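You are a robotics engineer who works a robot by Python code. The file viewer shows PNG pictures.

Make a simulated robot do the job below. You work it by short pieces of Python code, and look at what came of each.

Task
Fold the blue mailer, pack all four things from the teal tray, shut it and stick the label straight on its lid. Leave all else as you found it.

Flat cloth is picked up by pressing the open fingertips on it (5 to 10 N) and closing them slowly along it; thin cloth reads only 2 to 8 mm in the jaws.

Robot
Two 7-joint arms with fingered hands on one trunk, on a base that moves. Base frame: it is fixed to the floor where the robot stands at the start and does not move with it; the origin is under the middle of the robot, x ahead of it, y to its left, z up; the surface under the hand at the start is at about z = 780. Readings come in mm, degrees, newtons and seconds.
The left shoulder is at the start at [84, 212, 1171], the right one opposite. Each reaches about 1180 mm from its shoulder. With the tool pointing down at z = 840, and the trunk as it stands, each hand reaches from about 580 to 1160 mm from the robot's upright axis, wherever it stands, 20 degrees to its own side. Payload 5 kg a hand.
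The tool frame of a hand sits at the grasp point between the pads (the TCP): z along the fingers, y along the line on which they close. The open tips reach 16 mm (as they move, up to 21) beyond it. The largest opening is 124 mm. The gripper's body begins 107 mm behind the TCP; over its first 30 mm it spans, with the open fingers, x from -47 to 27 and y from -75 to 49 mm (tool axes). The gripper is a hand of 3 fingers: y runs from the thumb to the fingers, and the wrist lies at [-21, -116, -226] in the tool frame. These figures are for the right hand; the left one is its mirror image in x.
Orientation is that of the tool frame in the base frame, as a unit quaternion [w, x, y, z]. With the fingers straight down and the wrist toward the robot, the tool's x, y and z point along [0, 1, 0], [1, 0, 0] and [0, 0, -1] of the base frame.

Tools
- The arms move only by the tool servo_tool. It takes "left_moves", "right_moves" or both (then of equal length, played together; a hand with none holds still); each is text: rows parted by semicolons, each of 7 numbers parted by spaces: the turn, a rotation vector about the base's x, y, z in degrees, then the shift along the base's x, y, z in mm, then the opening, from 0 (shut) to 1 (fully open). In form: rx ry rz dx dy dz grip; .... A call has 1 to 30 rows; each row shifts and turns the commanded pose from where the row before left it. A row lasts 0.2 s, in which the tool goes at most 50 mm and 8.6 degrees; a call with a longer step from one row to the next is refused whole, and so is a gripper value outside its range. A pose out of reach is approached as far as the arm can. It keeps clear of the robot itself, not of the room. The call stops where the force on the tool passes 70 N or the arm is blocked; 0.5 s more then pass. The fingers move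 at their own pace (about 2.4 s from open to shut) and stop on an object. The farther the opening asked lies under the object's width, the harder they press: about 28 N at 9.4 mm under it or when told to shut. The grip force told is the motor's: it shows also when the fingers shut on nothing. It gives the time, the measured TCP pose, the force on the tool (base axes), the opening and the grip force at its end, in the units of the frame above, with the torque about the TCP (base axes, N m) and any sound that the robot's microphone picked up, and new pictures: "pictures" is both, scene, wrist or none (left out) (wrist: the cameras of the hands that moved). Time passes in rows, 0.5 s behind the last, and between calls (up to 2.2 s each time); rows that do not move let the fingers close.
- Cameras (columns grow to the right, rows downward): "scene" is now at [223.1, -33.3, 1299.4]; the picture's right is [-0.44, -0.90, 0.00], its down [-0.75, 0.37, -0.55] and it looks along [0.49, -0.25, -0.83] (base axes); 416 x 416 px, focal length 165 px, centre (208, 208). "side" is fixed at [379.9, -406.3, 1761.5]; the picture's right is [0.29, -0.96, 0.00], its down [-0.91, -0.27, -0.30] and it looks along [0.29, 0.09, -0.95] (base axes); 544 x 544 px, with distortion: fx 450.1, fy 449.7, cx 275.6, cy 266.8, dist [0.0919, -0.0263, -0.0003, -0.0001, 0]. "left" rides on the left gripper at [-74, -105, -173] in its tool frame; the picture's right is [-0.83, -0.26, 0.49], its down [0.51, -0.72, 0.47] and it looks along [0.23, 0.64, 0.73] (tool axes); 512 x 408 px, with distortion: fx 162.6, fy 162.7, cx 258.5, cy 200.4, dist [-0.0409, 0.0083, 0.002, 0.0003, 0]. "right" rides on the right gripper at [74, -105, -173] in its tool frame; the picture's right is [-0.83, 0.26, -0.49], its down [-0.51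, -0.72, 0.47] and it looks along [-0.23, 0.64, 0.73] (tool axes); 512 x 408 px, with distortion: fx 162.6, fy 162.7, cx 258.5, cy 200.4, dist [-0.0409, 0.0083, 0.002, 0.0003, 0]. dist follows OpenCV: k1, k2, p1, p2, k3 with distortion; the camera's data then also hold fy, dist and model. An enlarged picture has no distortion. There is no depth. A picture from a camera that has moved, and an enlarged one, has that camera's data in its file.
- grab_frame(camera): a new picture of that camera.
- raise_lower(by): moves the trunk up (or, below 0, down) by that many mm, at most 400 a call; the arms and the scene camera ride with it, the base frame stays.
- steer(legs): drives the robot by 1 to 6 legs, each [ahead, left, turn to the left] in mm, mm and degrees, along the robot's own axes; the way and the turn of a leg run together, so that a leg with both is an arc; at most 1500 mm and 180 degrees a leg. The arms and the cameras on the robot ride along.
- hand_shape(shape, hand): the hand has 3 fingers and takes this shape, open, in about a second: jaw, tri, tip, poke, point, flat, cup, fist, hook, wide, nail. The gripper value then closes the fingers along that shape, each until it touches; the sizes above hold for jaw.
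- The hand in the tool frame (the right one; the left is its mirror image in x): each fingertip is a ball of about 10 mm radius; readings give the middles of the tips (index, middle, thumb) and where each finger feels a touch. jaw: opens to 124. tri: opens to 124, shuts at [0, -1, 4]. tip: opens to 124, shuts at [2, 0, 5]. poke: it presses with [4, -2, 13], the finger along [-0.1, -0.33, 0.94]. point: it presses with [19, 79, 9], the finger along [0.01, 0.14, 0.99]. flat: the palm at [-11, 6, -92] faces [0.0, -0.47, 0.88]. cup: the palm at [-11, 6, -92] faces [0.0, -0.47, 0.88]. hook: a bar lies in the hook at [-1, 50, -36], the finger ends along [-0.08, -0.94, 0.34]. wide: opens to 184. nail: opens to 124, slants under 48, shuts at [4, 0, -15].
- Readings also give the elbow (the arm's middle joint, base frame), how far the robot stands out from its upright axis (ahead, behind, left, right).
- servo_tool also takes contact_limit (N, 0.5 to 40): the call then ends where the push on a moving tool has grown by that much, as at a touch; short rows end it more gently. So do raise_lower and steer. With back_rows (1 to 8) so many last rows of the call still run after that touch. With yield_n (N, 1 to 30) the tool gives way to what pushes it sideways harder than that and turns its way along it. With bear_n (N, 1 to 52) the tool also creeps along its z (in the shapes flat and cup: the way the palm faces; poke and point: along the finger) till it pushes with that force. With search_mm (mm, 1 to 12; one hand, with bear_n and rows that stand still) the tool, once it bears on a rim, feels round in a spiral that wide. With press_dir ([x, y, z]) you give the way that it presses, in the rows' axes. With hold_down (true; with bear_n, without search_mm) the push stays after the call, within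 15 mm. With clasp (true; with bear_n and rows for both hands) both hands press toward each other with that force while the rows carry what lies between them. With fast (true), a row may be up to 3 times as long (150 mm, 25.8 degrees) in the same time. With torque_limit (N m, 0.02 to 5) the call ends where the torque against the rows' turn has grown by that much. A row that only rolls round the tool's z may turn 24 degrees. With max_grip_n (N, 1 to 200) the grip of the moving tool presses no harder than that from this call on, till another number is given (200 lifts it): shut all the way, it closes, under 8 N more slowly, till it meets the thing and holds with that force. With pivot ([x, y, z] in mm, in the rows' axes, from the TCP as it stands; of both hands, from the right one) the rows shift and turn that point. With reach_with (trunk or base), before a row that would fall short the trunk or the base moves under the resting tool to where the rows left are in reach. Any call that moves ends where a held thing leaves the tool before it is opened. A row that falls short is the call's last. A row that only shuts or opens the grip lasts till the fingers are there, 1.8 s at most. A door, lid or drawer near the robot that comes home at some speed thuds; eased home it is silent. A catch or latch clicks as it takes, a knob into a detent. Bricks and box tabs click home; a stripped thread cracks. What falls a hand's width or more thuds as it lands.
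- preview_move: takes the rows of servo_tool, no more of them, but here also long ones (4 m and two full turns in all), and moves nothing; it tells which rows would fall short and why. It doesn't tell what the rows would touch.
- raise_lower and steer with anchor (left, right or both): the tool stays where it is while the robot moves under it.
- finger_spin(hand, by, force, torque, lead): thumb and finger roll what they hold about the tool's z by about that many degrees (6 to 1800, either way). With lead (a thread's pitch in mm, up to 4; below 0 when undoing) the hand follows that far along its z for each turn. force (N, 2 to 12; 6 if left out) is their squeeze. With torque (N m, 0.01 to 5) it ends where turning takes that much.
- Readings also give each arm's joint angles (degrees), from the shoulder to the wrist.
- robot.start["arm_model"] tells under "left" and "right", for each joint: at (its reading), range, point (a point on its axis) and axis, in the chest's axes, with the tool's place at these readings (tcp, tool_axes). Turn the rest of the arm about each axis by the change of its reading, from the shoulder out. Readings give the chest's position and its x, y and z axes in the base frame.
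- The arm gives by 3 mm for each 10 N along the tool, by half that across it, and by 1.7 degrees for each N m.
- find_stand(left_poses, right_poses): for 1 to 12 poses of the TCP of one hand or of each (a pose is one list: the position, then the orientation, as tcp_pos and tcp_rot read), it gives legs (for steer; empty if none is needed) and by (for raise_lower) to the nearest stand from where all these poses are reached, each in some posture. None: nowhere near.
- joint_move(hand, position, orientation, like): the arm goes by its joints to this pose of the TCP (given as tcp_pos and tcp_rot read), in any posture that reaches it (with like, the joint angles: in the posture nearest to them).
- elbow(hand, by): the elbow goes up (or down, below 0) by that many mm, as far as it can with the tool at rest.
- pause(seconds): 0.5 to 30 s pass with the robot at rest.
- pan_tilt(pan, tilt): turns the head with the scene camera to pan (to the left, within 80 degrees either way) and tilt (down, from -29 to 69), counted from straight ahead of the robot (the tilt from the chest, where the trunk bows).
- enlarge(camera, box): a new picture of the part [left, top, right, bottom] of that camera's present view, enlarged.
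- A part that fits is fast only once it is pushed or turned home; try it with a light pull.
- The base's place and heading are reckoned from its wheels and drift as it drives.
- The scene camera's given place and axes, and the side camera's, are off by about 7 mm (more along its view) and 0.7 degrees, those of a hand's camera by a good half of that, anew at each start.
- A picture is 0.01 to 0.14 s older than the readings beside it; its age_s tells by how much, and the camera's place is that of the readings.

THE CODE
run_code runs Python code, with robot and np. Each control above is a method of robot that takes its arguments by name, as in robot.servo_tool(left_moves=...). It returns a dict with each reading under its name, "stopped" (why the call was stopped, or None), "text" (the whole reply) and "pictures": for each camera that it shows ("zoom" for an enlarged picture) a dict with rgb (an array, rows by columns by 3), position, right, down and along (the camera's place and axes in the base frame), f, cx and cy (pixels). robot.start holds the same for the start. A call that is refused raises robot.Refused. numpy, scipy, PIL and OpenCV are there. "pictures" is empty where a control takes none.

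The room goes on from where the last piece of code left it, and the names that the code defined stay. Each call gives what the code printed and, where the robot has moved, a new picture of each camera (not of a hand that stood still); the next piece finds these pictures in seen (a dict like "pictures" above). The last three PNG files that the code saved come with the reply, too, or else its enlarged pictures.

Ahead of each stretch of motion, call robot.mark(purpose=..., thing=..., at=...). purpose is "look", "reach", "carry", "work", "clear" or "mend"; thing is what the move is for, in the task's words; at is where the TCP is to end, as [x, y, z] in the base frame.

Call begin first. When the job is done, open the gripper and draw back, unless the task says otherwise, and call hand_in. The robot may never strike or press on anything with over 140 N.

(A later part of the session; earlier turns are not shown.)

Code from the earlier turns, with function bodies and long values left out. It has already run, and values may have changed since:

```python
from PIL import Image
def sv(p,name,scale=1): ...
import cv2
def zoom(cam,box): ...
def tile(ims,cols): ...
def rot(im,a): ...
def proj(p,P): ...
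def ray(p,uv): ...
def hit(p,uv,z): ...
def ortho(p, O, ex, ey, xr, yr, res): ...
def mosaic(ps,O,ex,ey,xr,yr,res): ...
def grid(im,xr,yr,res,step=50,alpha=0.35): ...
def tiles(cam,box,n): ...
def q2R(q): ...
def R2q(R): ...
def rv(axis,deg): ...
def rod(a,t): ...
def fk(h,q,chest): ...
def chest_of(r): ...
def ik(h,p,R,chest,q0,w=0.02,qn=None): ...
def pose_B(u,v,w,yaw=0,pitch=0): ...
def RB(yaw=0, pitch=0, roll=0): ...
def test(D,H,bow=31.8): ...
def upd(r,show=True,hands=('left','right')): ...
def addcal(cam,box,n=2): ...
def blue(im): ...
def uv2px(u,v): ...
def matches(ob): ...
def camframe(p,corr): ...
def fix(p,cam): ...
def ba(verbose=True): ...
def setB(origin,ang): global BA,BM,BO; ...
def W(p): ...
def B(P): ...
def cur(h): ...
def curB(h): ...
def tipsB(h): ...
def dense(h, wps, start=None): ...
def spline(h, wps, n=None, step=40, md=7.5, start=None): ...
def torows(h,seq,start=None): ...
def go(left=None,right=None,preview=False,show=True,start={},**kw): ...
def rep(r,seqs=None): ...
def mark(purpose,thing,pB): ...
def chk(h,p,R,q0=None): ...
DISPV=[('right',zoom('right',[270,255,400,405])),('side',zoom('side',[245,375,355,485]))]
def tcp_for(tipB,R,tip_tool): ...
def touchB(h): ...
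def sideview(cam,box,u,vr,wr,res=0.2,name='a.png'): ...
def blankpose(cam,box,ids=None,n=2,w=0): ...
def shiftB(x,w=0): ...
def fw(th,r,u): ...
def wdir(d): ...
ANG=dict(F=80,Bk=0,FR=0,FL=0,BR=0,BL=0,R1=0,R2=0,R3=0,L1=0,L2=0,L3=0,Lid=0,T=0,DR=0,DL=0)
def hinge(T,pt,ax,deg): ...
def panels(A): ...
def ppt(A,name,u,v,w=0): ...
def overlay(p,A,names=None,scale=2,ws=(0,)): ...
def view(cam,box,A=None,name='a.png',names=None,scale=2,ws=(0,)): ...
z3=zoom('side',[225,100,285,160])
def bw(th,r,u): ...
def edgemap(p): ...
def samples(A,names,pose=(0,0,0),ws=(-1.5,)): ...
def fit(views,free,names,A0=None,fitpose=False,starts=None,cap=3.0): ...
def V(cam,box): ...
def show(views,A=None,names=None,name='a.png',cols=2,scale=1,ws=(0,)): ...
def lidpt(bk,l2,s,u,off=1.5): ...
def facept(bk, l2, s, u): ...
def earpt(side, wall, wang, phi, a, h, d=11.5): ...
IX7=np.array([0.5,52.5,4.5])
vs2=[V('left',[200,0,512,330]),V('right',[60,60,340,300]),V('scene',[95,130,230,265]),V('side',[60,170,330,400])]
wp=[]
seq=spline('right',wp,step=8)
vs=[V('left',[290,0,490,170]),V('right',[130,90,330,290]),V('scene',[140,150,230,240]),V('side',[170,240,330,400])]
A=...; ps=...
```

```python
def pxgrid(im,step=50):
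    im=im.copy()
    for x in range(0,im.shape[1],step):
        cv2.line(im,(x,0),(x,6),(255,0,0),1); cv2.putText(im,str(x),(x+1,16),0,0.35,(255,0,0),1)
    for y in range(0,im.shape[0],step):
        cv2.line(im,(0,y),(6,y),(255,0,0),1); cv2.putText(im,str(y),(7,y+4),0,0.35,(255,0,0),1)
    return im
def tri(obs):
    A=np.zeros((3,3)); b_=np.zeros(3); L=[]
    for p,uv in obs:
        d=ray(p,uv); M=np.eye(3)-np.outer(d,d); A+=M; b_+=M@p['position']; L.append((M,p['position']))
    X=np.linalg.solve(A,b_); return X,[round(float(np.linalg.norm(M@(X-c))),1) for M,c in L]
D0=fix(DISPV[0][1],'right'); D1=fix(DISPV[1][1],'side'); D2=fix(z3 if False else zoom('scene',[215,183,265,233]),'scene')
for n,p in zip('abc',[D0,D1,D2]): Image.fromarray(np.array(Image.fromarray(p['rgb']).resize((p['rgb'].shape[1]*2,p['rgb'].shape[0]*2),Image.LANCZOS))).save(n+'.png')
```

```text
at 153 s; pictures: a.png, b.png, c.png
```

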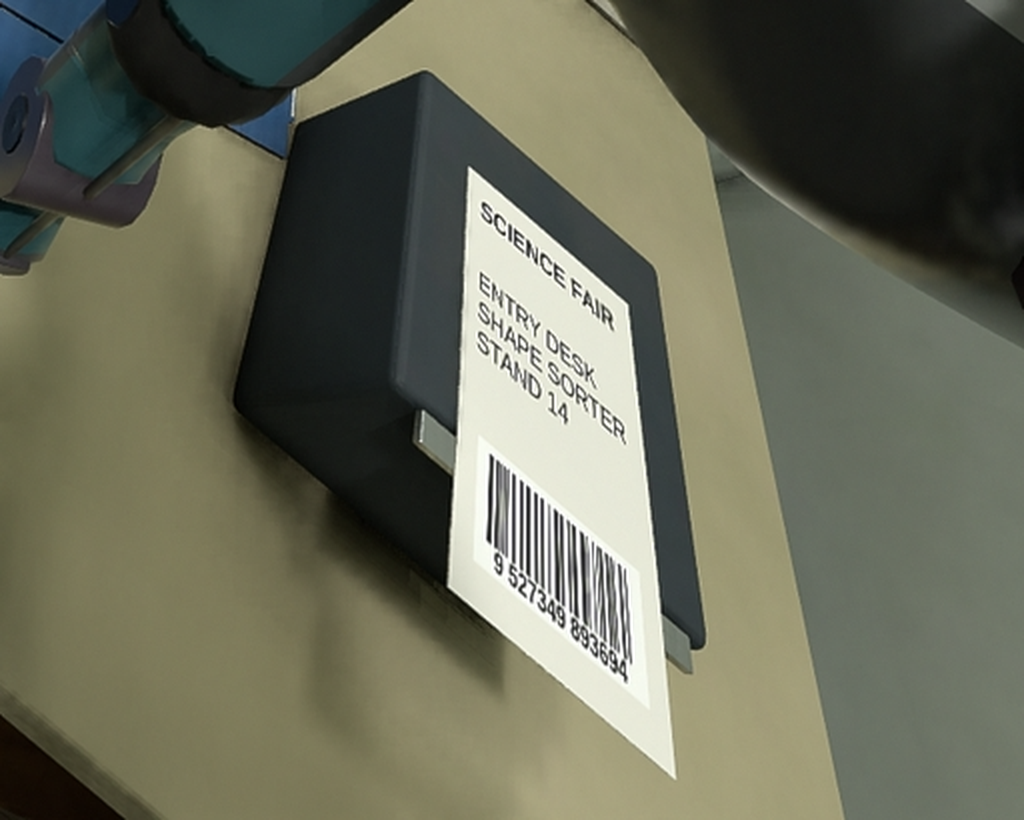

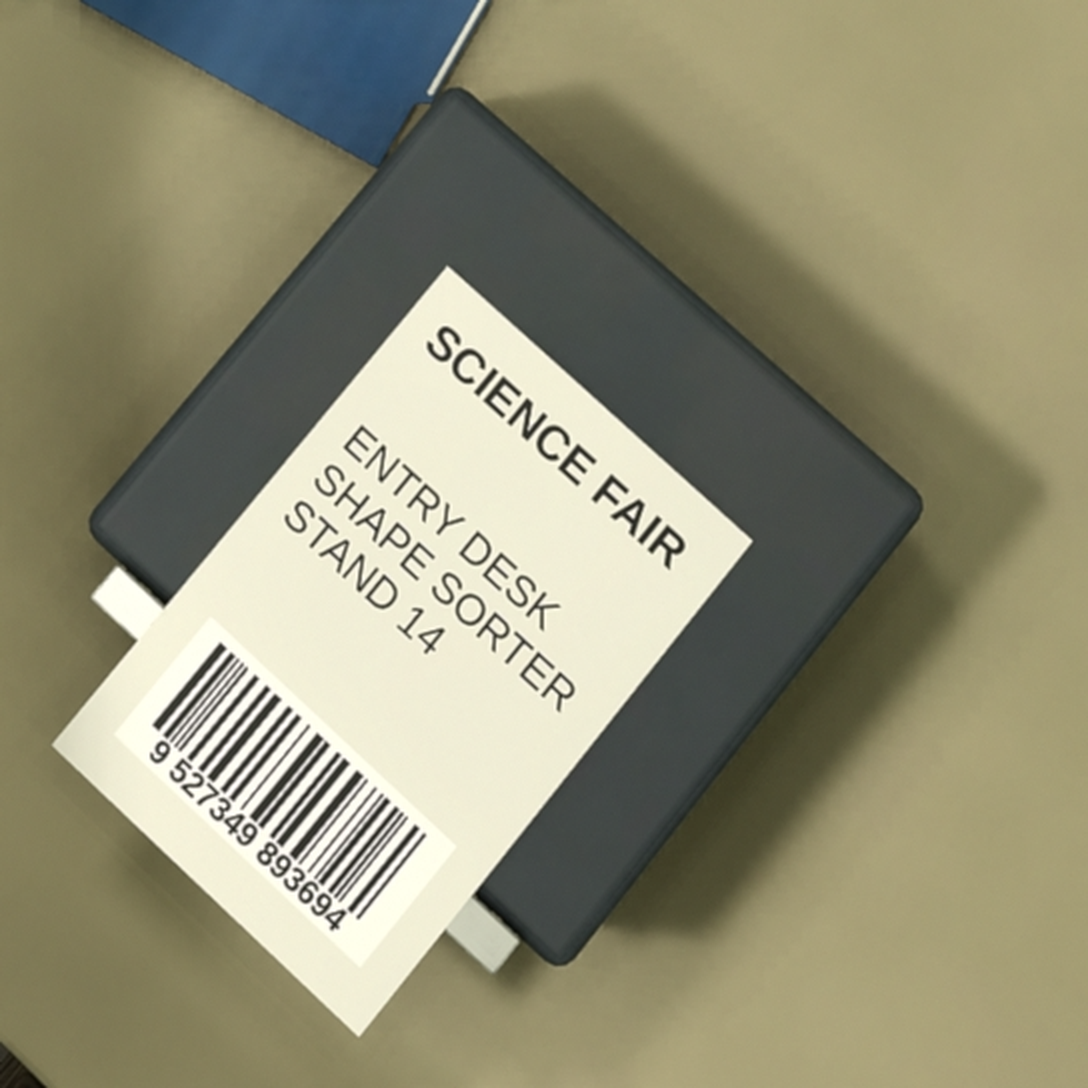

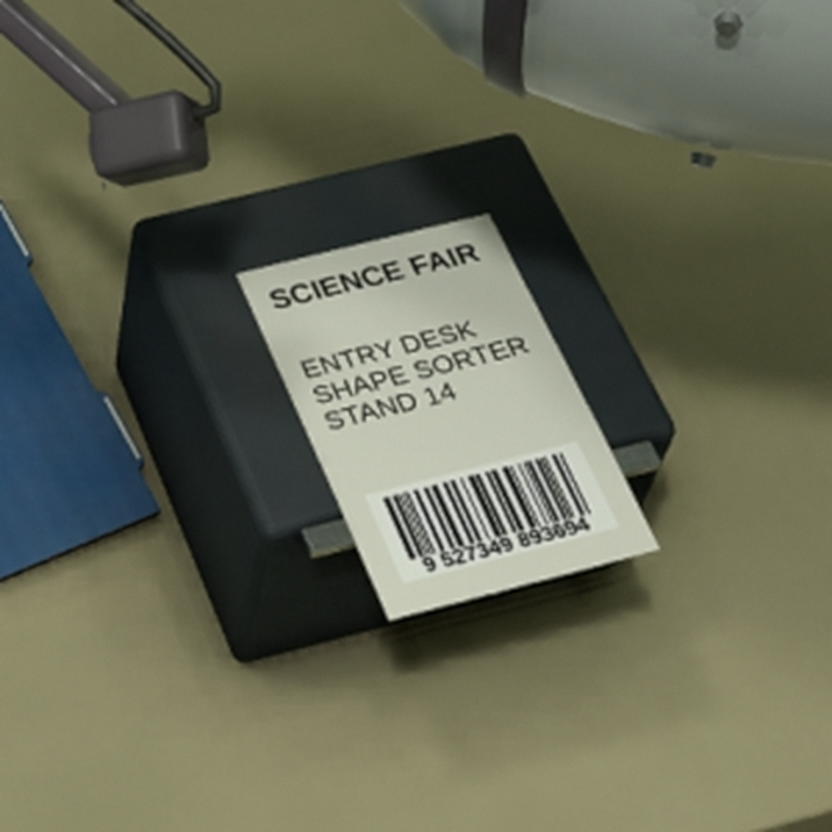

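```python
h2=lambda a:np.array(a)/2
LAB=[]
for a,b_,c in[((468,166),(447,265),(236,272)),((628,301),(753,541),(490,213)),((676,779),(359,1037),(660,548)),((447,587),(52,745),(389,620))]:
    X,e=tri([(D0,h2(a)),(D1,h2(b_)),(D2,h2(c))]); LAB.append(X); print(X.round(1),B(X).round(1),e)
LAB=np.array(LAB); print([np.linalg.norm(LAB[i]-LAB[(i+1)%4]).round(1) for i in range(4)])
DISP=np.array([hit(D1,h2(uv),LAB[:,2].mean()-2) for uv in[(453,83),(926,500),(562,970),(86,528)]]); print([B(x).round(0) for x in DISP])
wp=[]
for c,yaw,pt,roll in[((88,53,48),90,12,-17),((120,32,50),88,12,-15),((150,15,62),78,12,-10),((152,-45,84),52,12,-3),((163,-108,85),30,13,0),((176,-126,62),25,14,0),((178,-124,45),25,14,0)]:
    R_=RB(yaw,pt,roll); tcp=np.array(c)-R_@IX7; wp.append((tcp,R_,0.7)); print(c,'thumb',(tcp+R_@np.array([0,-54.5,4])).round(0))
seqA=spline('right',wp,step=25)
wp=[]
for phi,a,h,wa,yaw in[(10,60,50,70,26),(35,58,46,76,32),(60,54,41,78,44),(90,50,36,74,60),(120,50,35,66,74),(145,50,37,58,82),(165,50,39,52,86)]:
    R_=RB(yaw,12,0); c=earpt(1,-1,wa,phi,a,h,13.5); print(phi,c.round(0),'thumb',(c-R_@IX7+R_@np.array([0,-54.5,4])).round(0)); wp.append((c-R_@IX7,R_,0.7))
seqB=spline('right',wp,step=12,start=seqA[-1])
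go(right=seqA,preview=True); print(len(seqB)); go(right=(seqA[::2]+seqB)[:30],preview=True)
```

```text
[ 408.  -432.1  856.6] [310.1 -44.3  74.3] [0.5, 0.1, 0.5]
[ 376.5 -501.1  857.1] [385.6 -52.5  74.8] [1.4, 0.3, 1.1]
[ 272.8 -453.9  856.2] [ 373.2 -165.8   73.9] [0.7, 0.1, 0.6]
[ 304.2 -384.9  855.5] [ 297.9 -157.5   73.2] [0.6, 0.0, 0.5]
[np.float64(75.9), np.float64(113.9), np.float64(75.7), np.float64(113.9)]
[array([292., -15.,  72.]), array([409., -28.,  72.]), array([ 398., -135.,   72.]), array([ 281., -123.,   72.])]
(88, 53, 48) thumb [193.  53.  26.]
(120, 32, 50) thumb [225.  29.  28.]
(150, 15, 62) thumb [253.  -6.  40.]
(152, -45, 84) thumb [ 235. -109.   62.]
(163, -108, 85) thumb [ 216. -198.   61.]
(176, -126, 62) thumb [ 220. -220.   37.]
(178, -124, 45) thumb [ 222. -218.   20.]
10 [179. -97.  45.] thumb [ 226. -191.   23.]
35 [173. -67.  49.] thumb [ 229. -155.   27.]
60 [157. -46.  47.] thumb [ 230. -121.   25.]
90 [132. -39.  47.] thumb [222. -91.  25.]
120 [105. -46.  51.] thumb [206. -74.  29.]
145 [ 85. -63.  51.] thumb [189. -77.  29.]
165 [ 73. -81.  45.] thumb [178. -87.  23.]
13 rows; every row is in reach
right fingertips at the last pose, as now bent (base frame): [[375.0, -282.0, 828.0], [306.0, -303.0, 873.0], [270.0, -295.0, 802.0]]
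15
22 rows; every row is in reach
right fingertips at the last pose, as now bent (base frame): [[449.0, -194.0, 828.0], [434.0, -264.0, 876.0], [408.0, -293.0, 807.0]]
at 153 s; pictures: scene, side
```

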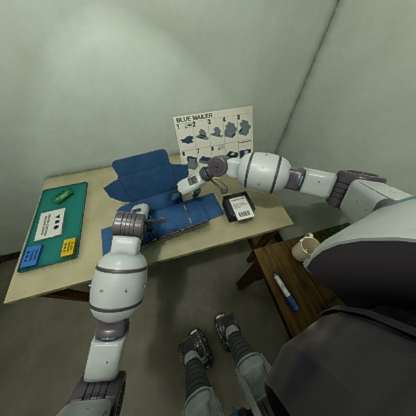

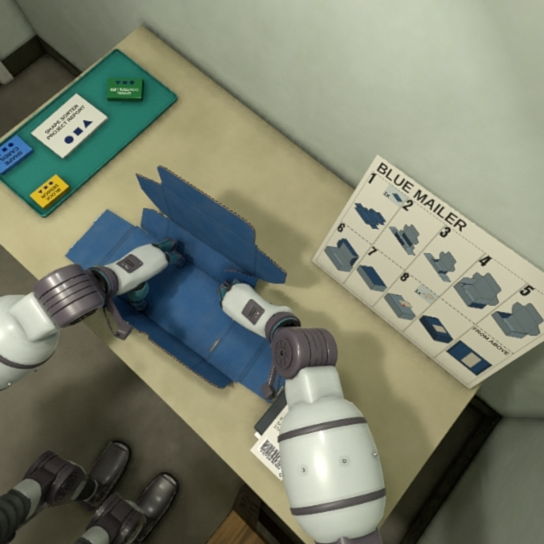

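```python
wp=[]
for c,yaw,pt,roll in[((88,53,48),90,12,-17),((118,32,50),88,12,-15),((143,12,62),78,12,-10),((150,-45,84),52,12,-3),((163,-108,85),30,13,0),((176,-126,62),25,14,0),((178,-124,45),25,14,0)]:
    R_=RB(yaw,pt,roll); wp.append((np.array(c)-R_@IX7,R_,0.7))
seqA=spline('right',wp,step=25)
mark('reach','blue mailer front right ear',seqA[-1][0])
r=go(right=seqA)
mark('work','blue mailer front right ear',seqB[-1][0])
r=go(right=seqB[:8]); print(touchB('right'))
vs=[V('left',[300,0,512,260]),V('right',[90,90,330,290]),V('scene',[140,150,230,250]),V('side',[170,240,330,400])]
A,ps=fit(vs,['Bk','Lid','BR'],['back','lid','tuck','DR','BR'],starts=[dict(Bk=70,Lid=27,BR=a) for a in(75,85,95)]); ANG.update(A)
A,ps=fit(vs,['F','FR'],['front','FR'],starts=[dict(F=f,FR=a) for a in(40,60,75) for f in(70,80)]); ANG.update(A); show(vs)
```

```text
t 156.4 stopped: None
  | left_touch: [-, [11.5, 62.2, 15.5], [-4.6, -70.3, 14.3]]
  | right joints allow a turn about the tool's z of: [100.0, -280.0]
right tcpB [ 200.8 -170.    37. ] err [0.4 0.9 0.3] 0.4deg F [0.7 0.5 0.2] T [-0.03 -0.04 -0.01] open 89.7 gf 0.0
   tips [[178.1, -122.0, 45.8], [219.5, -180.2, 90.7], [223.9, -216.9, 19.6]] tool [[0.0, 53.6, 4.4], [-12.6, -3.6, -56.2], [-0.7, -54.9, 4.2]]
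   q [-5.0, 61.4, -27.9, 138.9, -4.7, -43.6, 52.3] elbowB [ 650. -554.  314.]
t 158.7 stopped: None
  | left_touch: [-, [10.9, 61.9, 16.0], [-5.2, -69.8, 14.1]]
  | right_touch: [[5.5, 67.1, -12.5], -, -]
  | right joints allow a turn about the tool's z of: [160.0, -240.0]
right tcpB [190.4 -80.5  40.1] err [-0.3 -1.8 -0.3] 0.4deg F [1.5 0.3 0.2] T [ 0.02  0.07 -0.02] open 87.6 gf 0.0
   tips [[151.2, -44.3, 47.2], [210.3, -81.8, 94.3], [229.6, -115.7, 24.3]] tool [[0.0, 53.6, 4.4], [-12.6, -3.6, -56.2], [-0.7, -54.9, 4.2]]
   q [27.3, 67.6, -47.6, 126.3, 36.1, -29.4, 18.3] elbowB [ 662. -430.  351.]
[array([140.4, -41.9,  66.6])]
fit {'Bk': 57.0, 'Lid': 45.1, 'BR': 89.4} [0 0 0] cost 1.24
fit {'F': 84.5, 'FR': 63.6} [0 0 0] cost 0.88
at 159 s; pictures: scene, right, side, a.png
```

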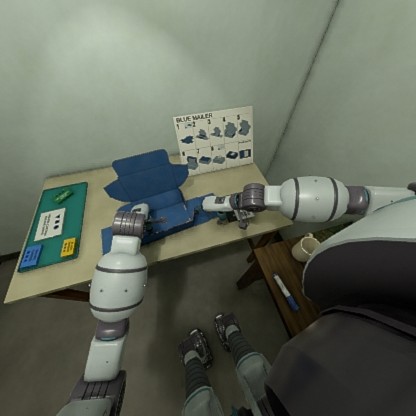

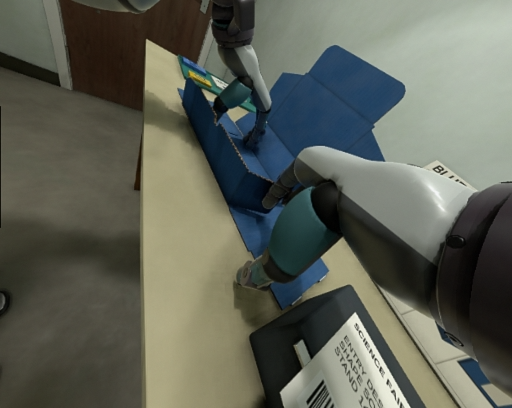

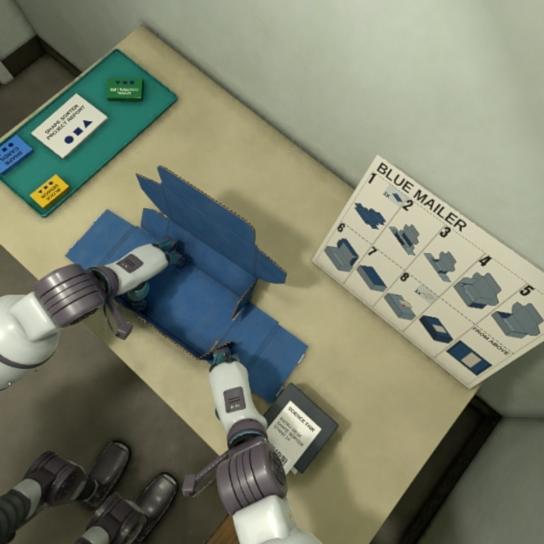

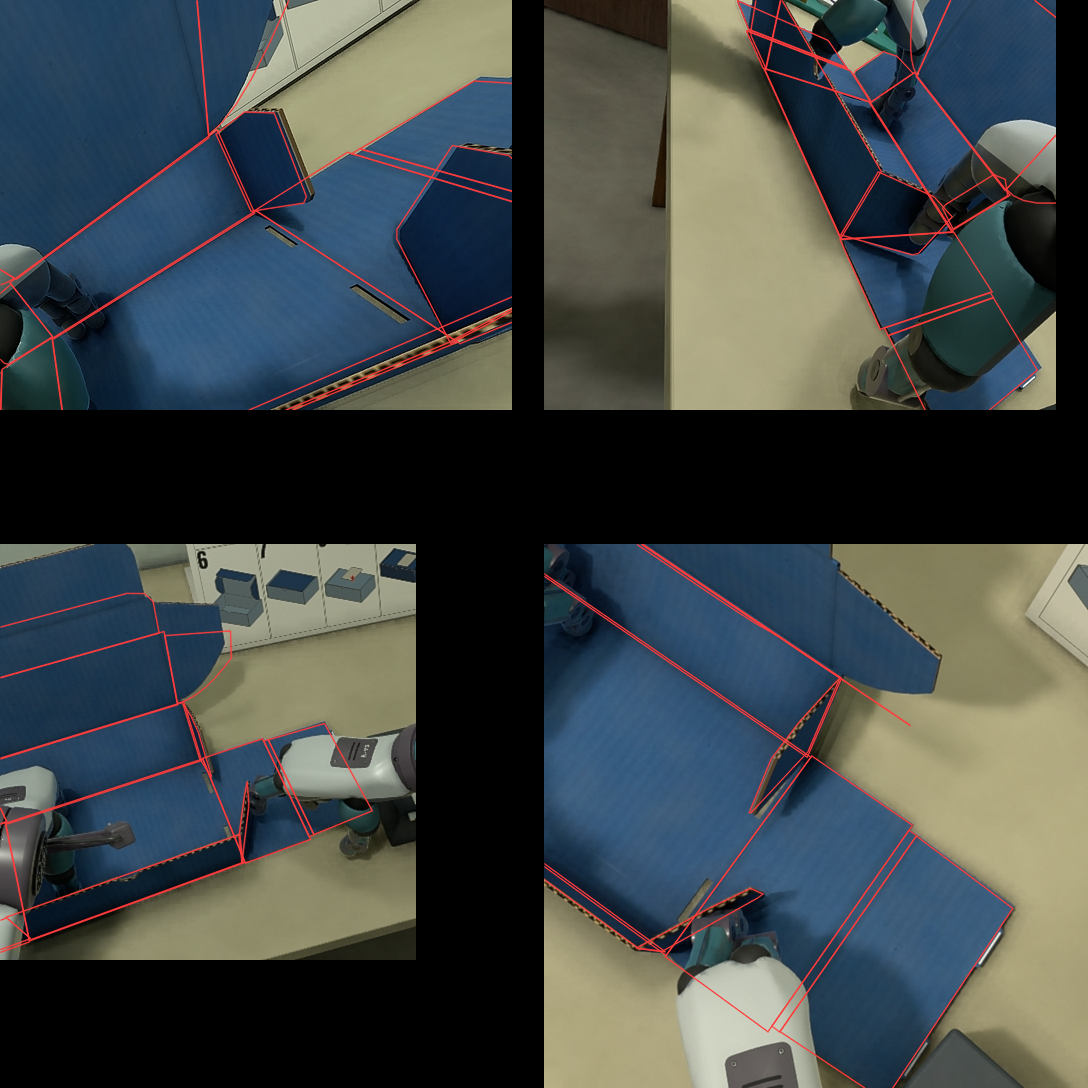

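```python
ANG['Lid']=27
wp=[]
for phi,a,h,wa,yaw in[(90,50,36,80,60),(120,49,35,74,74),(145,50,36,67,82),(165,50,38,60,86)]:
    R_=RB(yaw,12,0); c=earpt(1,-1,wa,phi,a,h,13.0); wp.append((c-R_@IX7,R_,0.7)); print(c.round(0))
seqB=spline('right',wp,step=12)
r=go(right=seqB+[seqB[-1]]); print(touchB('right'))
vs=[V('left',[300,60,512,300]),V('right',[90,90,330,290]),V('scene',[140,170,230,260]),V('side',[150,270,290,410])]
A,ps=fit(vs,['F','FR'],['front','FR','FL'],starts=[dict(F=f,FR=a) for a in(145,160) for f in(55,65)]); ANG.update(A); show(vs)
```

```text
[131. -34.  43.]
[105. -40.  46.]
[ 84. -55.  47.]
[ 73. -74.  44.]
t 160.7 stopped: None
  | left_touch: [-, [11.2, 62.0, 16.1], [-5.3, -70.1, 13.1]]
  | right_touch: [[3.3, 59.0, 14.9], -, -]
  | right joints allow a turn about the tool's z of: [140.0, -170.0]
right tcpB [125.4 -74.6  37.6] err [ 0.1  2.4 -0. ] 0.4deg F [-0.4  0.1  0.5] T [ 0.04  0.06 -0.05] open 88.1 gf 0.1
   tips [[72.1, -71.0, 44.2], [141.2, -63.3, 92.0], [178.2, -77.5, 22.3]] tool [[0.0, 53.6, 4.4], [-12.6, -3.6, -56.2], [-0.7, -54.9, 4.2]]
   q [52.5, 60.5, -66.3, 114.5, 93.4, -39.3, -50.8] elbowB [ 622. -328.  345.]
[array([ 64.5, -73.8,  35. ])]
fit {'F': 59.7, 'FR': 161.8} [0 0 0] cost 1.11
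at 161 s; pictures: scene, right, side, a.png
```

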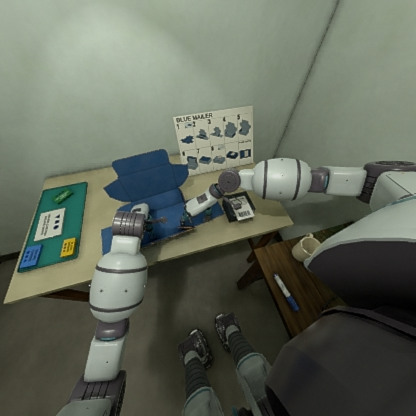

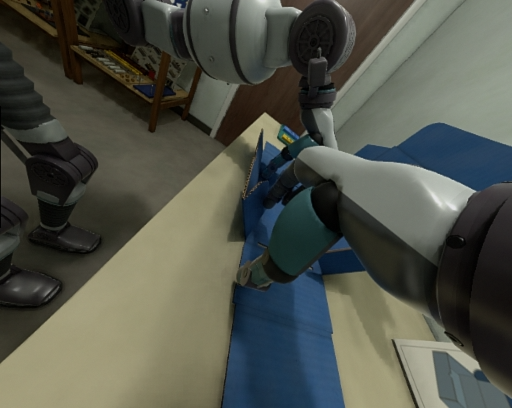

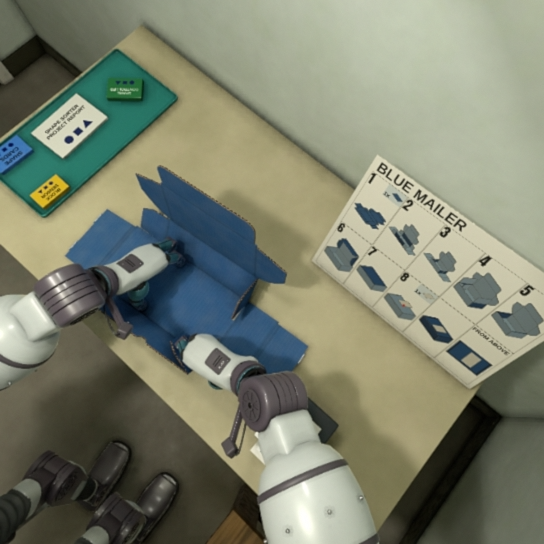

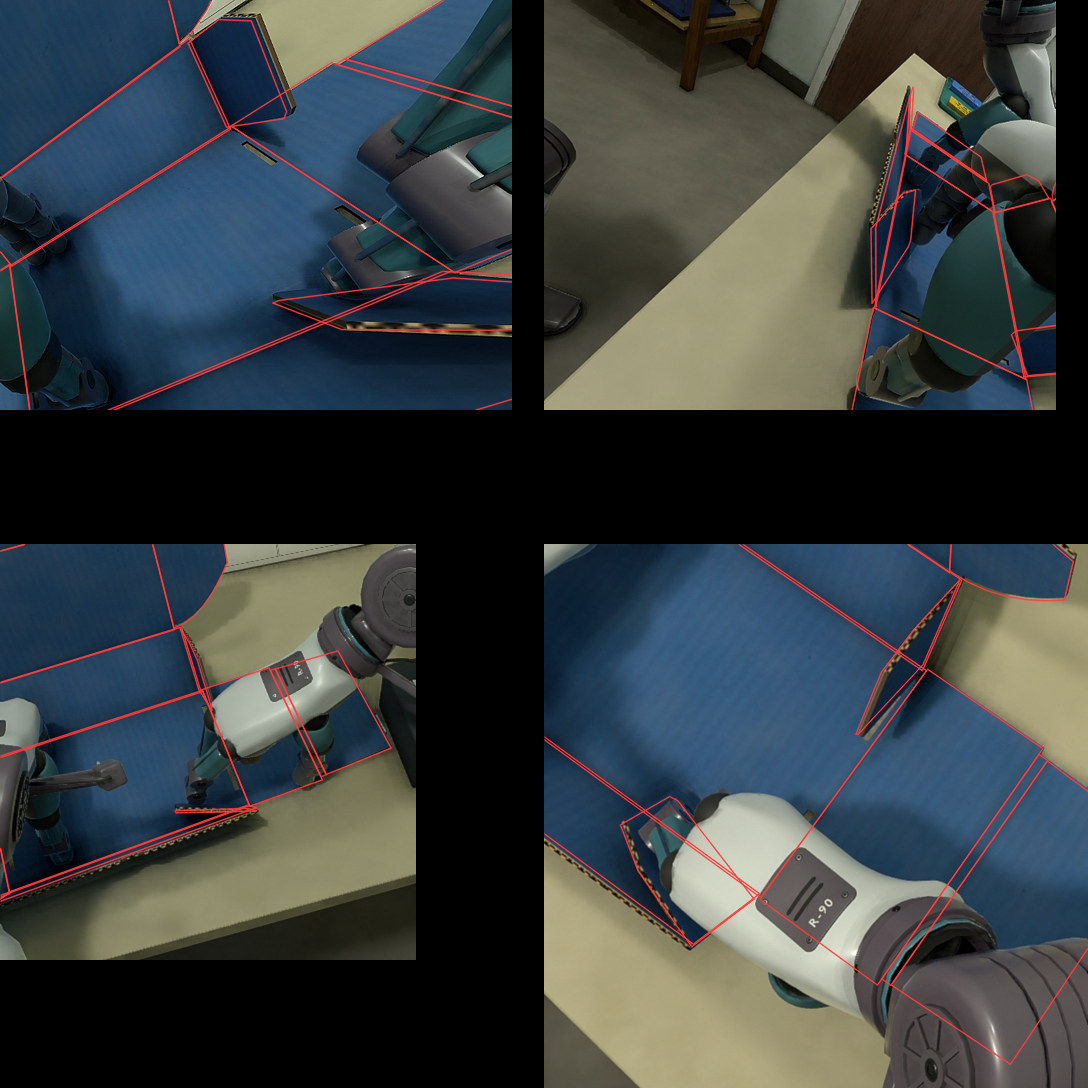

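```python
TH=np.array([1.0,-39.0,-9.0])
wp=[]
for c,yaw,pt,g in[((92,-50,47),86,12,0.7),((125,-32,46),88,12,0.7),((152,-15,47),94,13,0.7)]:
    R_=RB(yaw,pt,0); wp.append((np.array(c)-R_@IX7,R_,g))
for c,yaw,pt in[((272,14,36),104,17),((295,13,17),108,19)]:
    R_=RB(yaw,pt,0); wp.append((np.array(c)-R_@TH,R_,0.46))
seq=spline('right',wp,step=22)
go(right=seq,preview=True)
mark('reach','blue mailer right side wall',seq[-1][0])
r=go(right=seq+[seq[-1]])
vs=[V('left',[300,0,512,260]),V('right',[90,90,330,330]),V('scene',[140,150,240,250]),V('side',[170,240,340,410])]
A,ps=fit(vs,['F','FR','Bk','BR','R1'],['front','FR','back','BR','R1','R3','floor'],fitpose=True,starts=[dict(F=f,FR=88,Bk=57,BR=89,R1=0) for f in(58,66)]); ANG.update(A); shiftB(ps); show(vs); print(tipsB('right').round(1))
```

```text
8 rows; every row is in reach
right fingertips at the last pose, as now bent (base frame): [[467.0, -344.0, 817.0], [480.0, -418.0, 856.0], [466.0, -446.0, 783.0]]
t 162.9 stopped: None
  | left_touch: [-, [12.4, 62.4, 16.9], [-4.3, -69.7, 13.0]]
  | right joints allow a turn about the tool's z of: [60.0, -100.0]
right tcpB [256.3  -0.7  22.3] err [-0.5 -2.4  1.1] 0.5deg F [0.2 0.6 0.7] T [0.01 0.   0.01] open 56.0 gf 0.0
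   tips [[225.4, -12.9, 42.7], [272.9, 18.4, 74.2], [294.9, 10.2, 18.7]] tool [[2.3, 38.0, -8.5], [-12.6, -3.6, -56.2], [1.4, -39.1, -9.6]]
   q [54.6, 56.2, -58.9, 85.9, 122.8, -72.0, -96.7] elbowB [ 599. -303.  332.]
fit {'F': 59.6, 'FR': 79.2, 'Bk': 56.4, 'BR': 90.1, 'R1': 1.7} [ 0.22 -0.46  0.17] cost 1.16
[[225.1 -13.1  42.7]
 [272.8  18.   74.2]
 [294.7   9.8  18.7]]
at 163 s; pictures: scene, right, side, a.png
```

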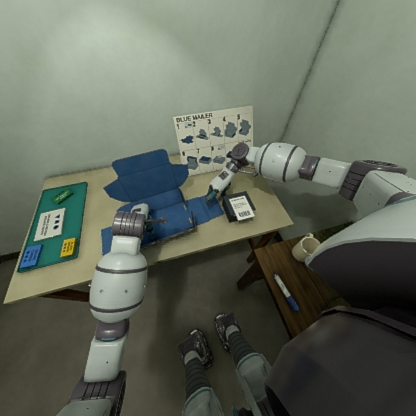

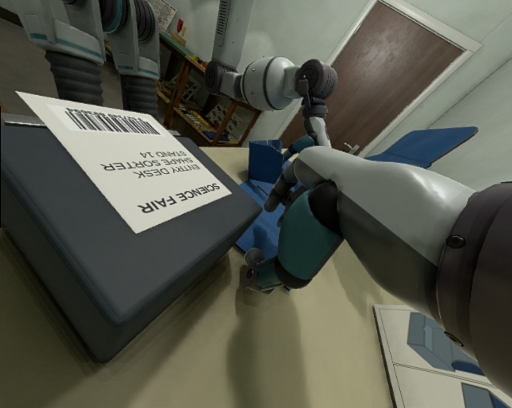

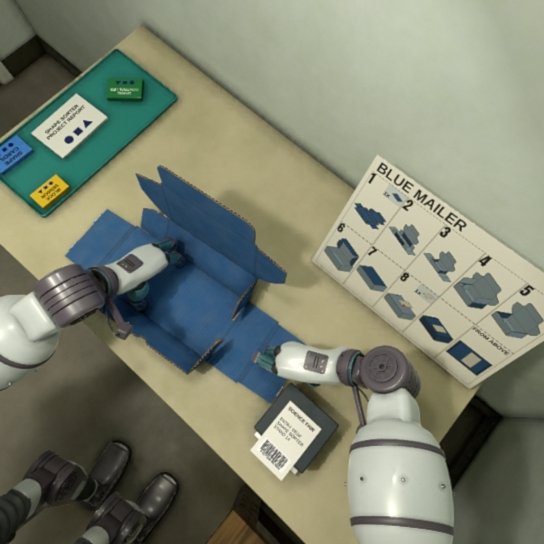

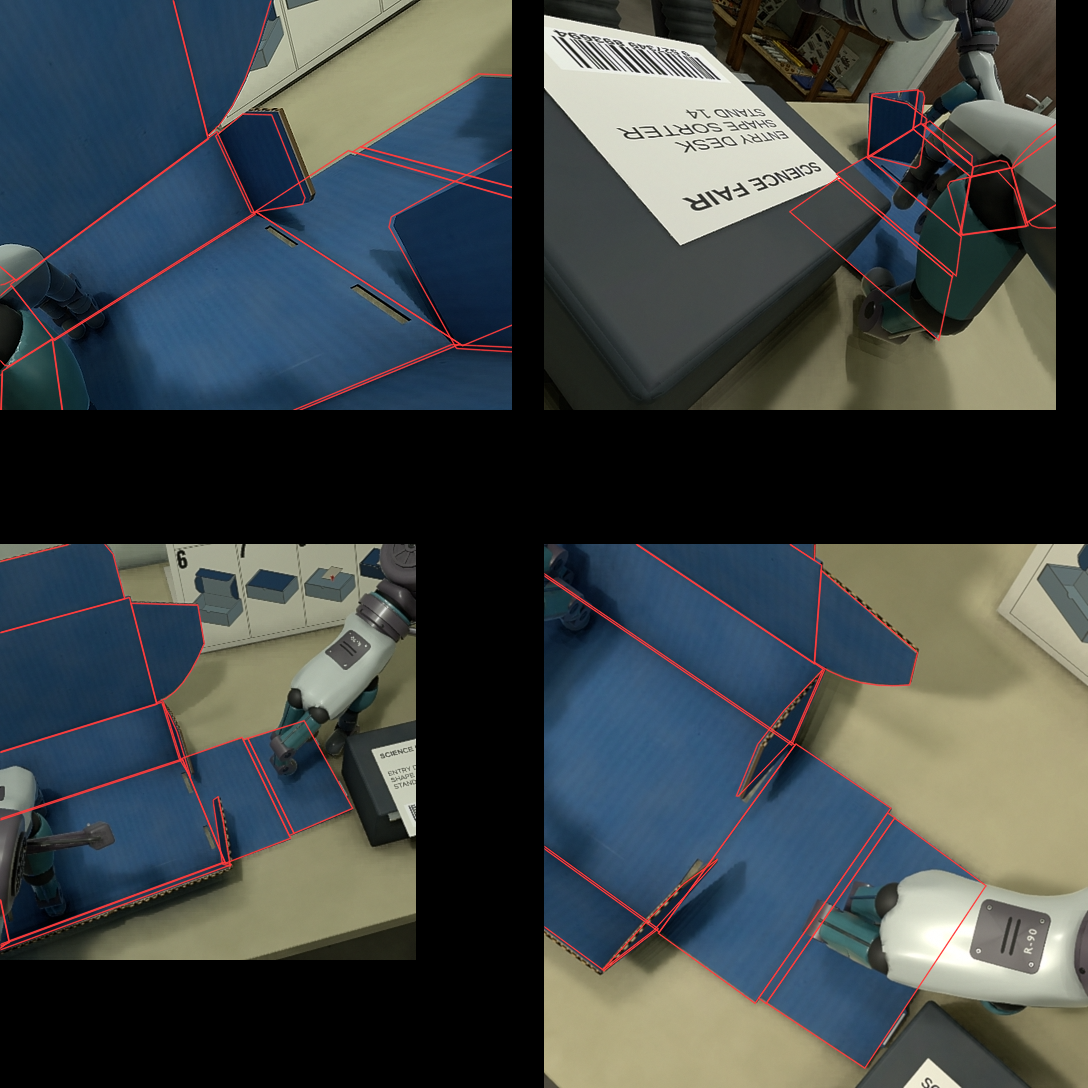

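```python
mark('work','blue mailer right side wall',(250,0,12))
p,R=curB('right')
r=go(right=dense('right',[(p+[0,1,-5],None,None,2.5),(p+[0,1,-14],None,None,1.3)]),contact_limit=2.5); print(touchB('right'))
p,R=curB('right')
seq=[(p+[-2.5,0,-0.3],R,0.46),(p+[-5,0,-0.3],R,0.46)]+[(p+[-5,0,-0.3],R,0.46)]*5
r=go(right=seq,bear_n=6.5,press_dir=wdir([-1,0,0])); print(touchB('right'))
z=zoom('right',[215,215,295,295]); z2=zoom('scene',[200,185,240,225])
Image.fromarray(tile([z['rgb'],z2['rgb']],2)).save('a.png')
```

```text
t 165.1 stopped: stopped in row 9 (right hand): the force on the tool changed by as much as was asked; the commanded pose now lies on the row's line, as far along as the tool got
  | left_touch: [[-12.8, 62.2, 15.3], [12.1, 59.7, 15.2], [-3.7, -69.8, 13.8]]
  | right_touch: [-, -, [-2.9, -35.1, 4.3]]
  | right joints allow a turn about the tool's z of: [60.0, -100.0]
  | stopped in row 9 (right hand): the force on the tool changed by as much as was asked; the commanded pose now lies on the row's line, as far along as the tool got
right tcpB [255.5   2.1  13. ] err [-0.6  2.2  4.7] 0.3deg F [-0.1 -0.4  0.8] T [ 0.03 -0.03  0.  ] open 57.0 gf 0.1
   tips [[223.9, -9.5, 31.7], [272.0, 20.9, 65.0], [294.1, 13.0, 9.5]] tool [[1.6, 37.8, -6.9], [-12.6, -3.6, -56.2], [1.4, -39.1, -9.6]]
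   q [54.3, 55.6, -58.8, 84.9, 122.4, -72.0, -97.4] elbowB [ 600. -304.  329.]
[array([285. ,  14.5,  -2.4])]
t 167.0 stopped: None
  | left_mean force: [1.07, 0.32, 24.43]
  | left_touch: [-, [10.9, 59.3, 14.6], [-3.9, -69.5, 14.3]]
  | right_mean force: [-1.26, -4.54, 3.63]
  | right_touch: [-, -, [-0.9, -36.4, 3.1]]
  | right joints allow a turn about the tool's z of: [60.0, -100.0]
right tcpB [248.8   2.6  13.6] err [-1.7  0.5  0.9] 0.3deg F [ 6.8 -0.6  5.3] T [ 0.09 -0.29 -0.08] open 56.8 gf 0.0
   tips [[217.2, -8.9, 32.2], [265.3, 21.2, 65.7], [288.2, 12.0, 8.3]] tool [[1.6, 37.8, -6.9], [-12.6, -3.6, -56.2], [2.8, -40.0, -7.8]]
   q [54.4, 55.2, -58.8, 85.5, 121.6, -71.3, -96.2] elbowB [ 598. -301.  325.]
[array([280.5,  13.4,  -0.9])]
at 167 s; pictures: scene, right, side, a.png
```

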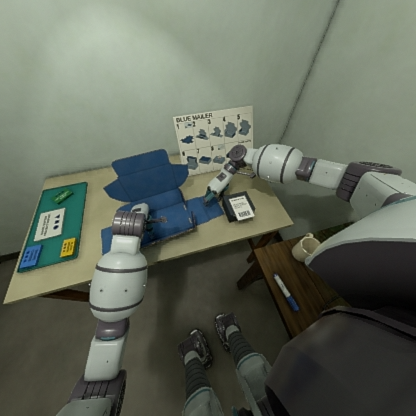

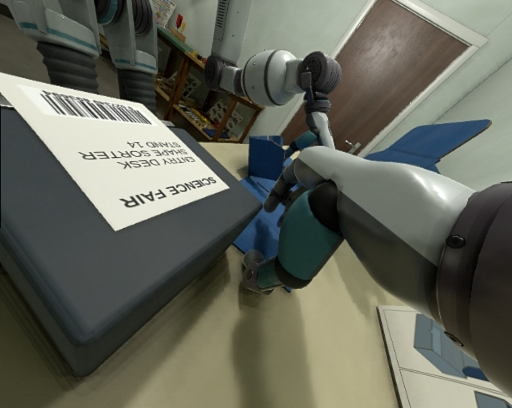

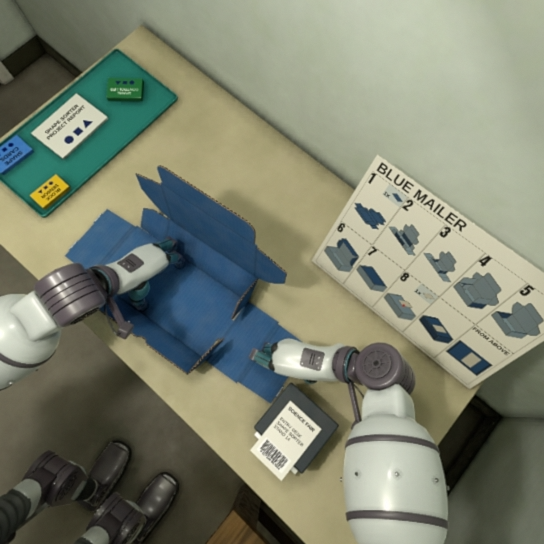

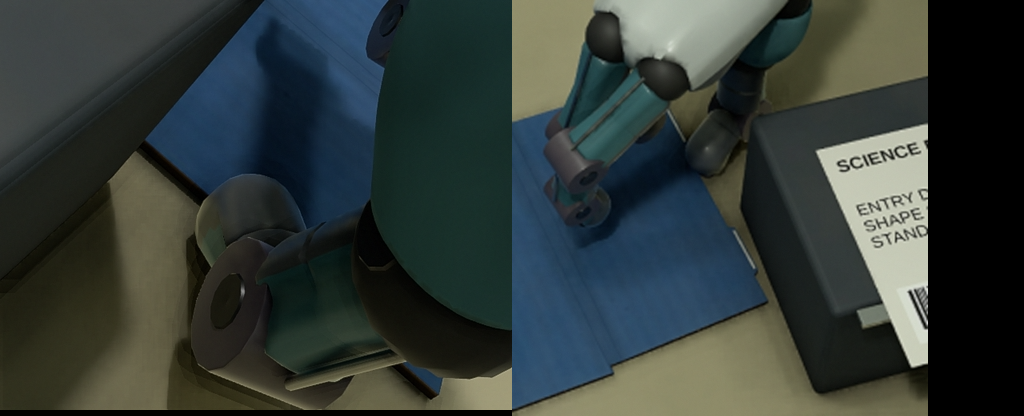

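```python
p,R=curB('right'); NT=np.array([-2.0,-35.7,3.3]); t0=p+R@NT; rad=t0[0]-120; print(t0)
hs=np.cumsum([1.5,1.5,2,2.5,3,4,4,5,5,5,5,6,6,6,6,6,6])
seq=[(p,R,0.46)]
for h in hs:
    th=np.arcsin(h/rad); rr=rad-np.interp(h,[0,35,75],[0,0.8,3])
    seq.append((p+[rr*np.cos(th)-rad,0,rr*np.sin(th)],R,0.46))
mark('work','blue mailer right side wall',seq[-1][0])
r=go(right=seq+[seq[-1]]*2,bear_n=5.5,press_dir=wdir([-np.cos(np.radians(12)),0,-np.sin(np.radians(12))])); print(touchB('right'),np.degrees(th))
vs=[V('left',[330,0,512,200]),V('right',[130,130,350,350]),V('scene',[160,165,240,245]),V('side',[200,270,340,410])]
A,ps=fit(vs,['R1','R2','R3'],['R1','R2','R3'],starts=[dict(R1=a,R2=(27-a),R3=(27-a)) for a in(8,14,20,25)]); ANG.update(A); show(vs)
```

```text
[279.51962585  14.27666809  -0.86730412]
t 171.3 stopped: None
  | left_mean force: [0.85, 0.06, 24.14]
  | left_touch: [-, [11.2, 60.3, 14.5], [-4.4, -71.5, 14.3]]
  | right_mean force: [-0.36, -2.25, -0.21]
  | right_touch: [-, -, [-1.6, -34.8, 2.1]]
  | right joints allow a turn about the tool's z of: [60.0, -110.0]
right tcpB [229.4   1.6  86. ] err [ 1.7 -1.  -0.7] 0.4deg F [ 3.  -0.4  0.4] T [ 0.01 -0.04 -0.05] open 56.9 gf 0.1
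   tips [[197.9, -9.9, 104.8], [246.1, 20.6, 137.9], [267.3, 13.0, 82.0]] tool [[1.6, 37.8, -6.9], [-12.6, -3.6, -56.2], [0.6, -38.7, -9.0]]
   q [56.7, 57.3, -56.3, 92.8, 121.7, -72.1, -88.4] elbowB [ 608. -302.  346.]
[array([259.7,  12.8,  72.8])] 27.841496331808106
fit {'R1': 21.2, 'R2': -21.6, 'R3': 38.8} [0 0 0] cost 1.17
at 171 s; pictures: scene, right, side, a.png
```

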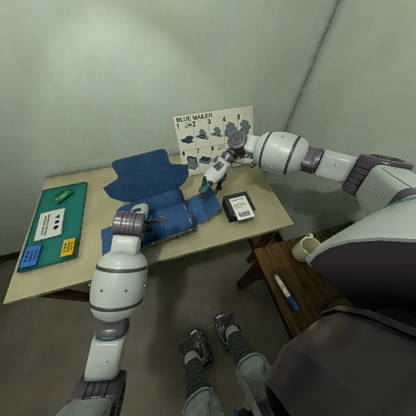

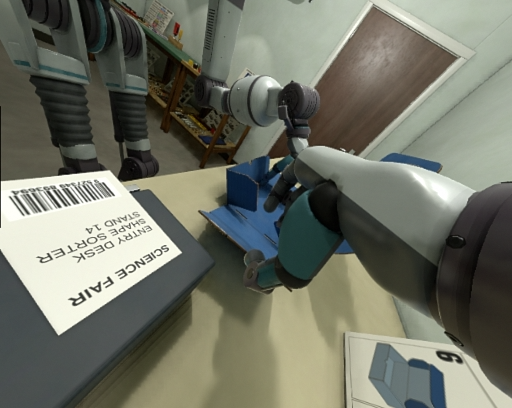

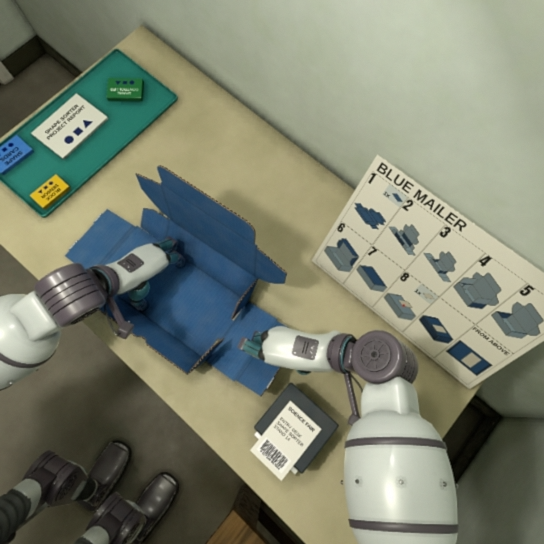

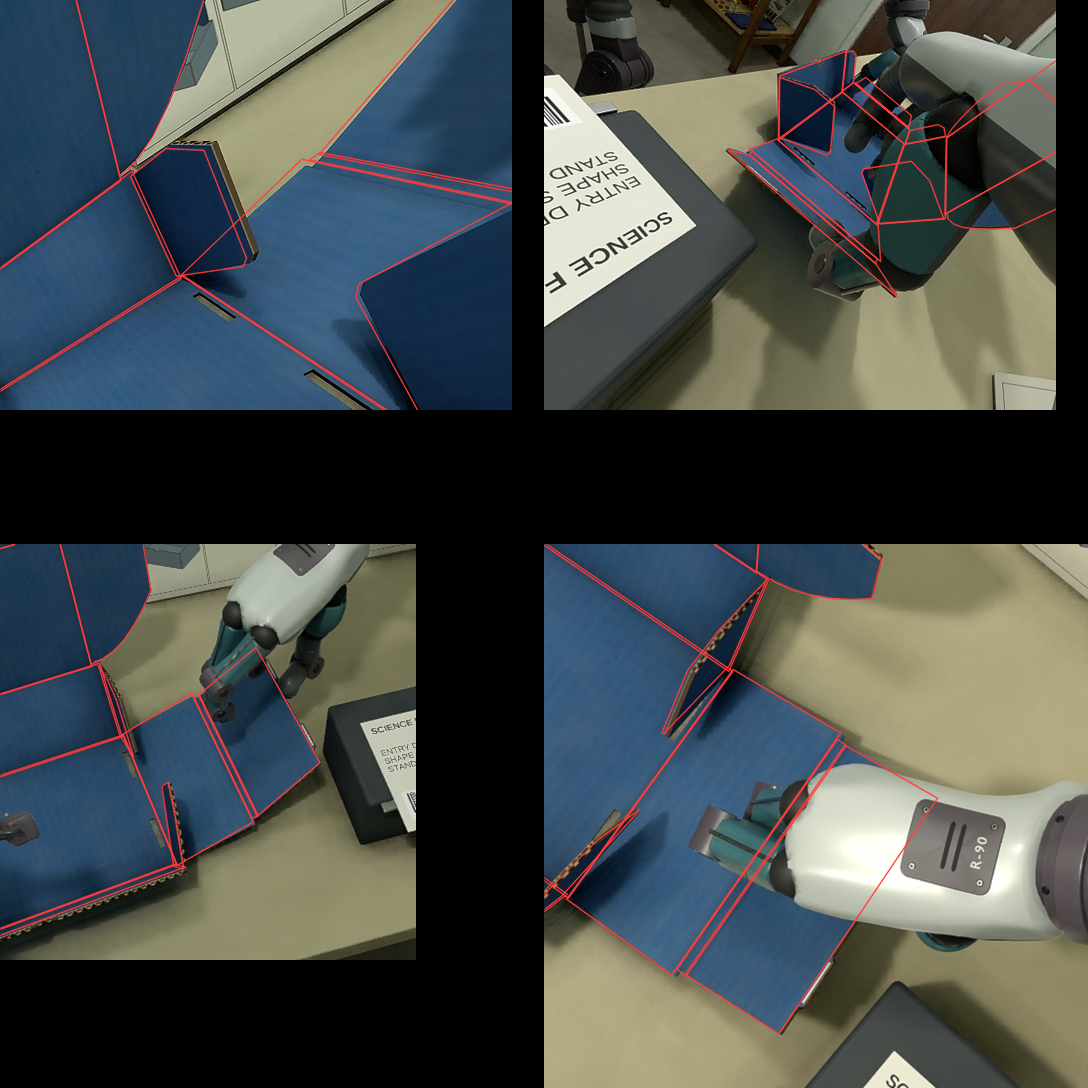

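```python
p,R=curB('right'); NT=np.array([-1.6,-35.2,2.6]); t0=p+R@NT; rad=np.hypot(t0[0]-120,t0[2]+1.5); th0=np.degrees(np.arctan2(t0[2]+1.5,t0[0]-120)); print(t0,rad,th0)
def sw(th,r,v,s=1): return np.array([s*(120+r*np.cos(np.radians(th))),v,-1.5+r*np.sin(np.radians(th))])
seq=[]
for th in np.linspace(th0,113,22)[1:]:
    R_=RB(np.interp(th,[th0,50,113],[108,106,82]),np.interp(th,[th0,113],[19,26]))
    seq.append((sw(th,rad-np.interp(th,[th0,45,80,113],[0,2.5,7,12.5]),t0[1])-R_@NT,R_,0.46))
go(right=seq,preview=True)
mark('work','blue mailer right side wall',seq[-1][0])
r=go(right=seq+[seq[-1]]*2); print(touchB('right'))
vs=[V('left',[300,0,512,230]),V('right',[90,130,350,380]),V('scene',[145,160,230,245]),V('side',[170,250,330,410])]
A,ps=fit(vs,['R1','R2','R3'],['R1','R2','R3'],starts=[dict(R1=a,R2=(113-a),R3=(113-a)) for a in(78,85,90,96)]); ANG.update(A); show(vs)
```

```text
[259.94304682  12.87218835  72.14859936] 158.13972473817017 27.756733674197637
21 rows; every row is in reach
right fingertips at the last pose, as now bent (base frame): [[563.0, -156.0, 956.0], [550.0, -216.0, 982.0], [533.0, -220.0, 924.0]]
t 176.0 stopped: None
  | left_mean force: [0.9, 1.14, 25.44]
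  | left_touch: [-, [10.6, 60.4, 15.2], [-3.4, -71.3, 13.8]]
  | right_mean force: [0.39, -1.44, 0.85]
  | right_touch: [-, -, [-5.0, -36.2, 4.3]]
  | right joints allow a turn about the tool's z of: [20.0, -160.0]
right tcpB [ 30.8  15.4 151.3] err [-1.9 -0.2  1. ] 0.2deg F [1.4 0.7 3.1] T [ 0.05 -0.03  0.03] open 56.9 gf 0.1
   tips [[-0.1, 17.9, 174.1], [60.2, 24.0, 200.2], [69.2, 9.8, 143.1]] tool [[1.6, 37.8, -6.9], [-12.6, -3.6, -56.2], [0.3, -38.5, -9.7]]
   q [58.4, 51.8, -60.1, 110.0, 103.4, -37.7, -49.9] elbowB [ 574. -274.  325.]
[array([ 61.8,  16.2, 131.5])]
fit {'R1': 101.7, 'R2': 324.0, 'R3': -292.3} [0 0 0] cost 1.05
at 176 s; pictures: scene, right, side, a.png
```

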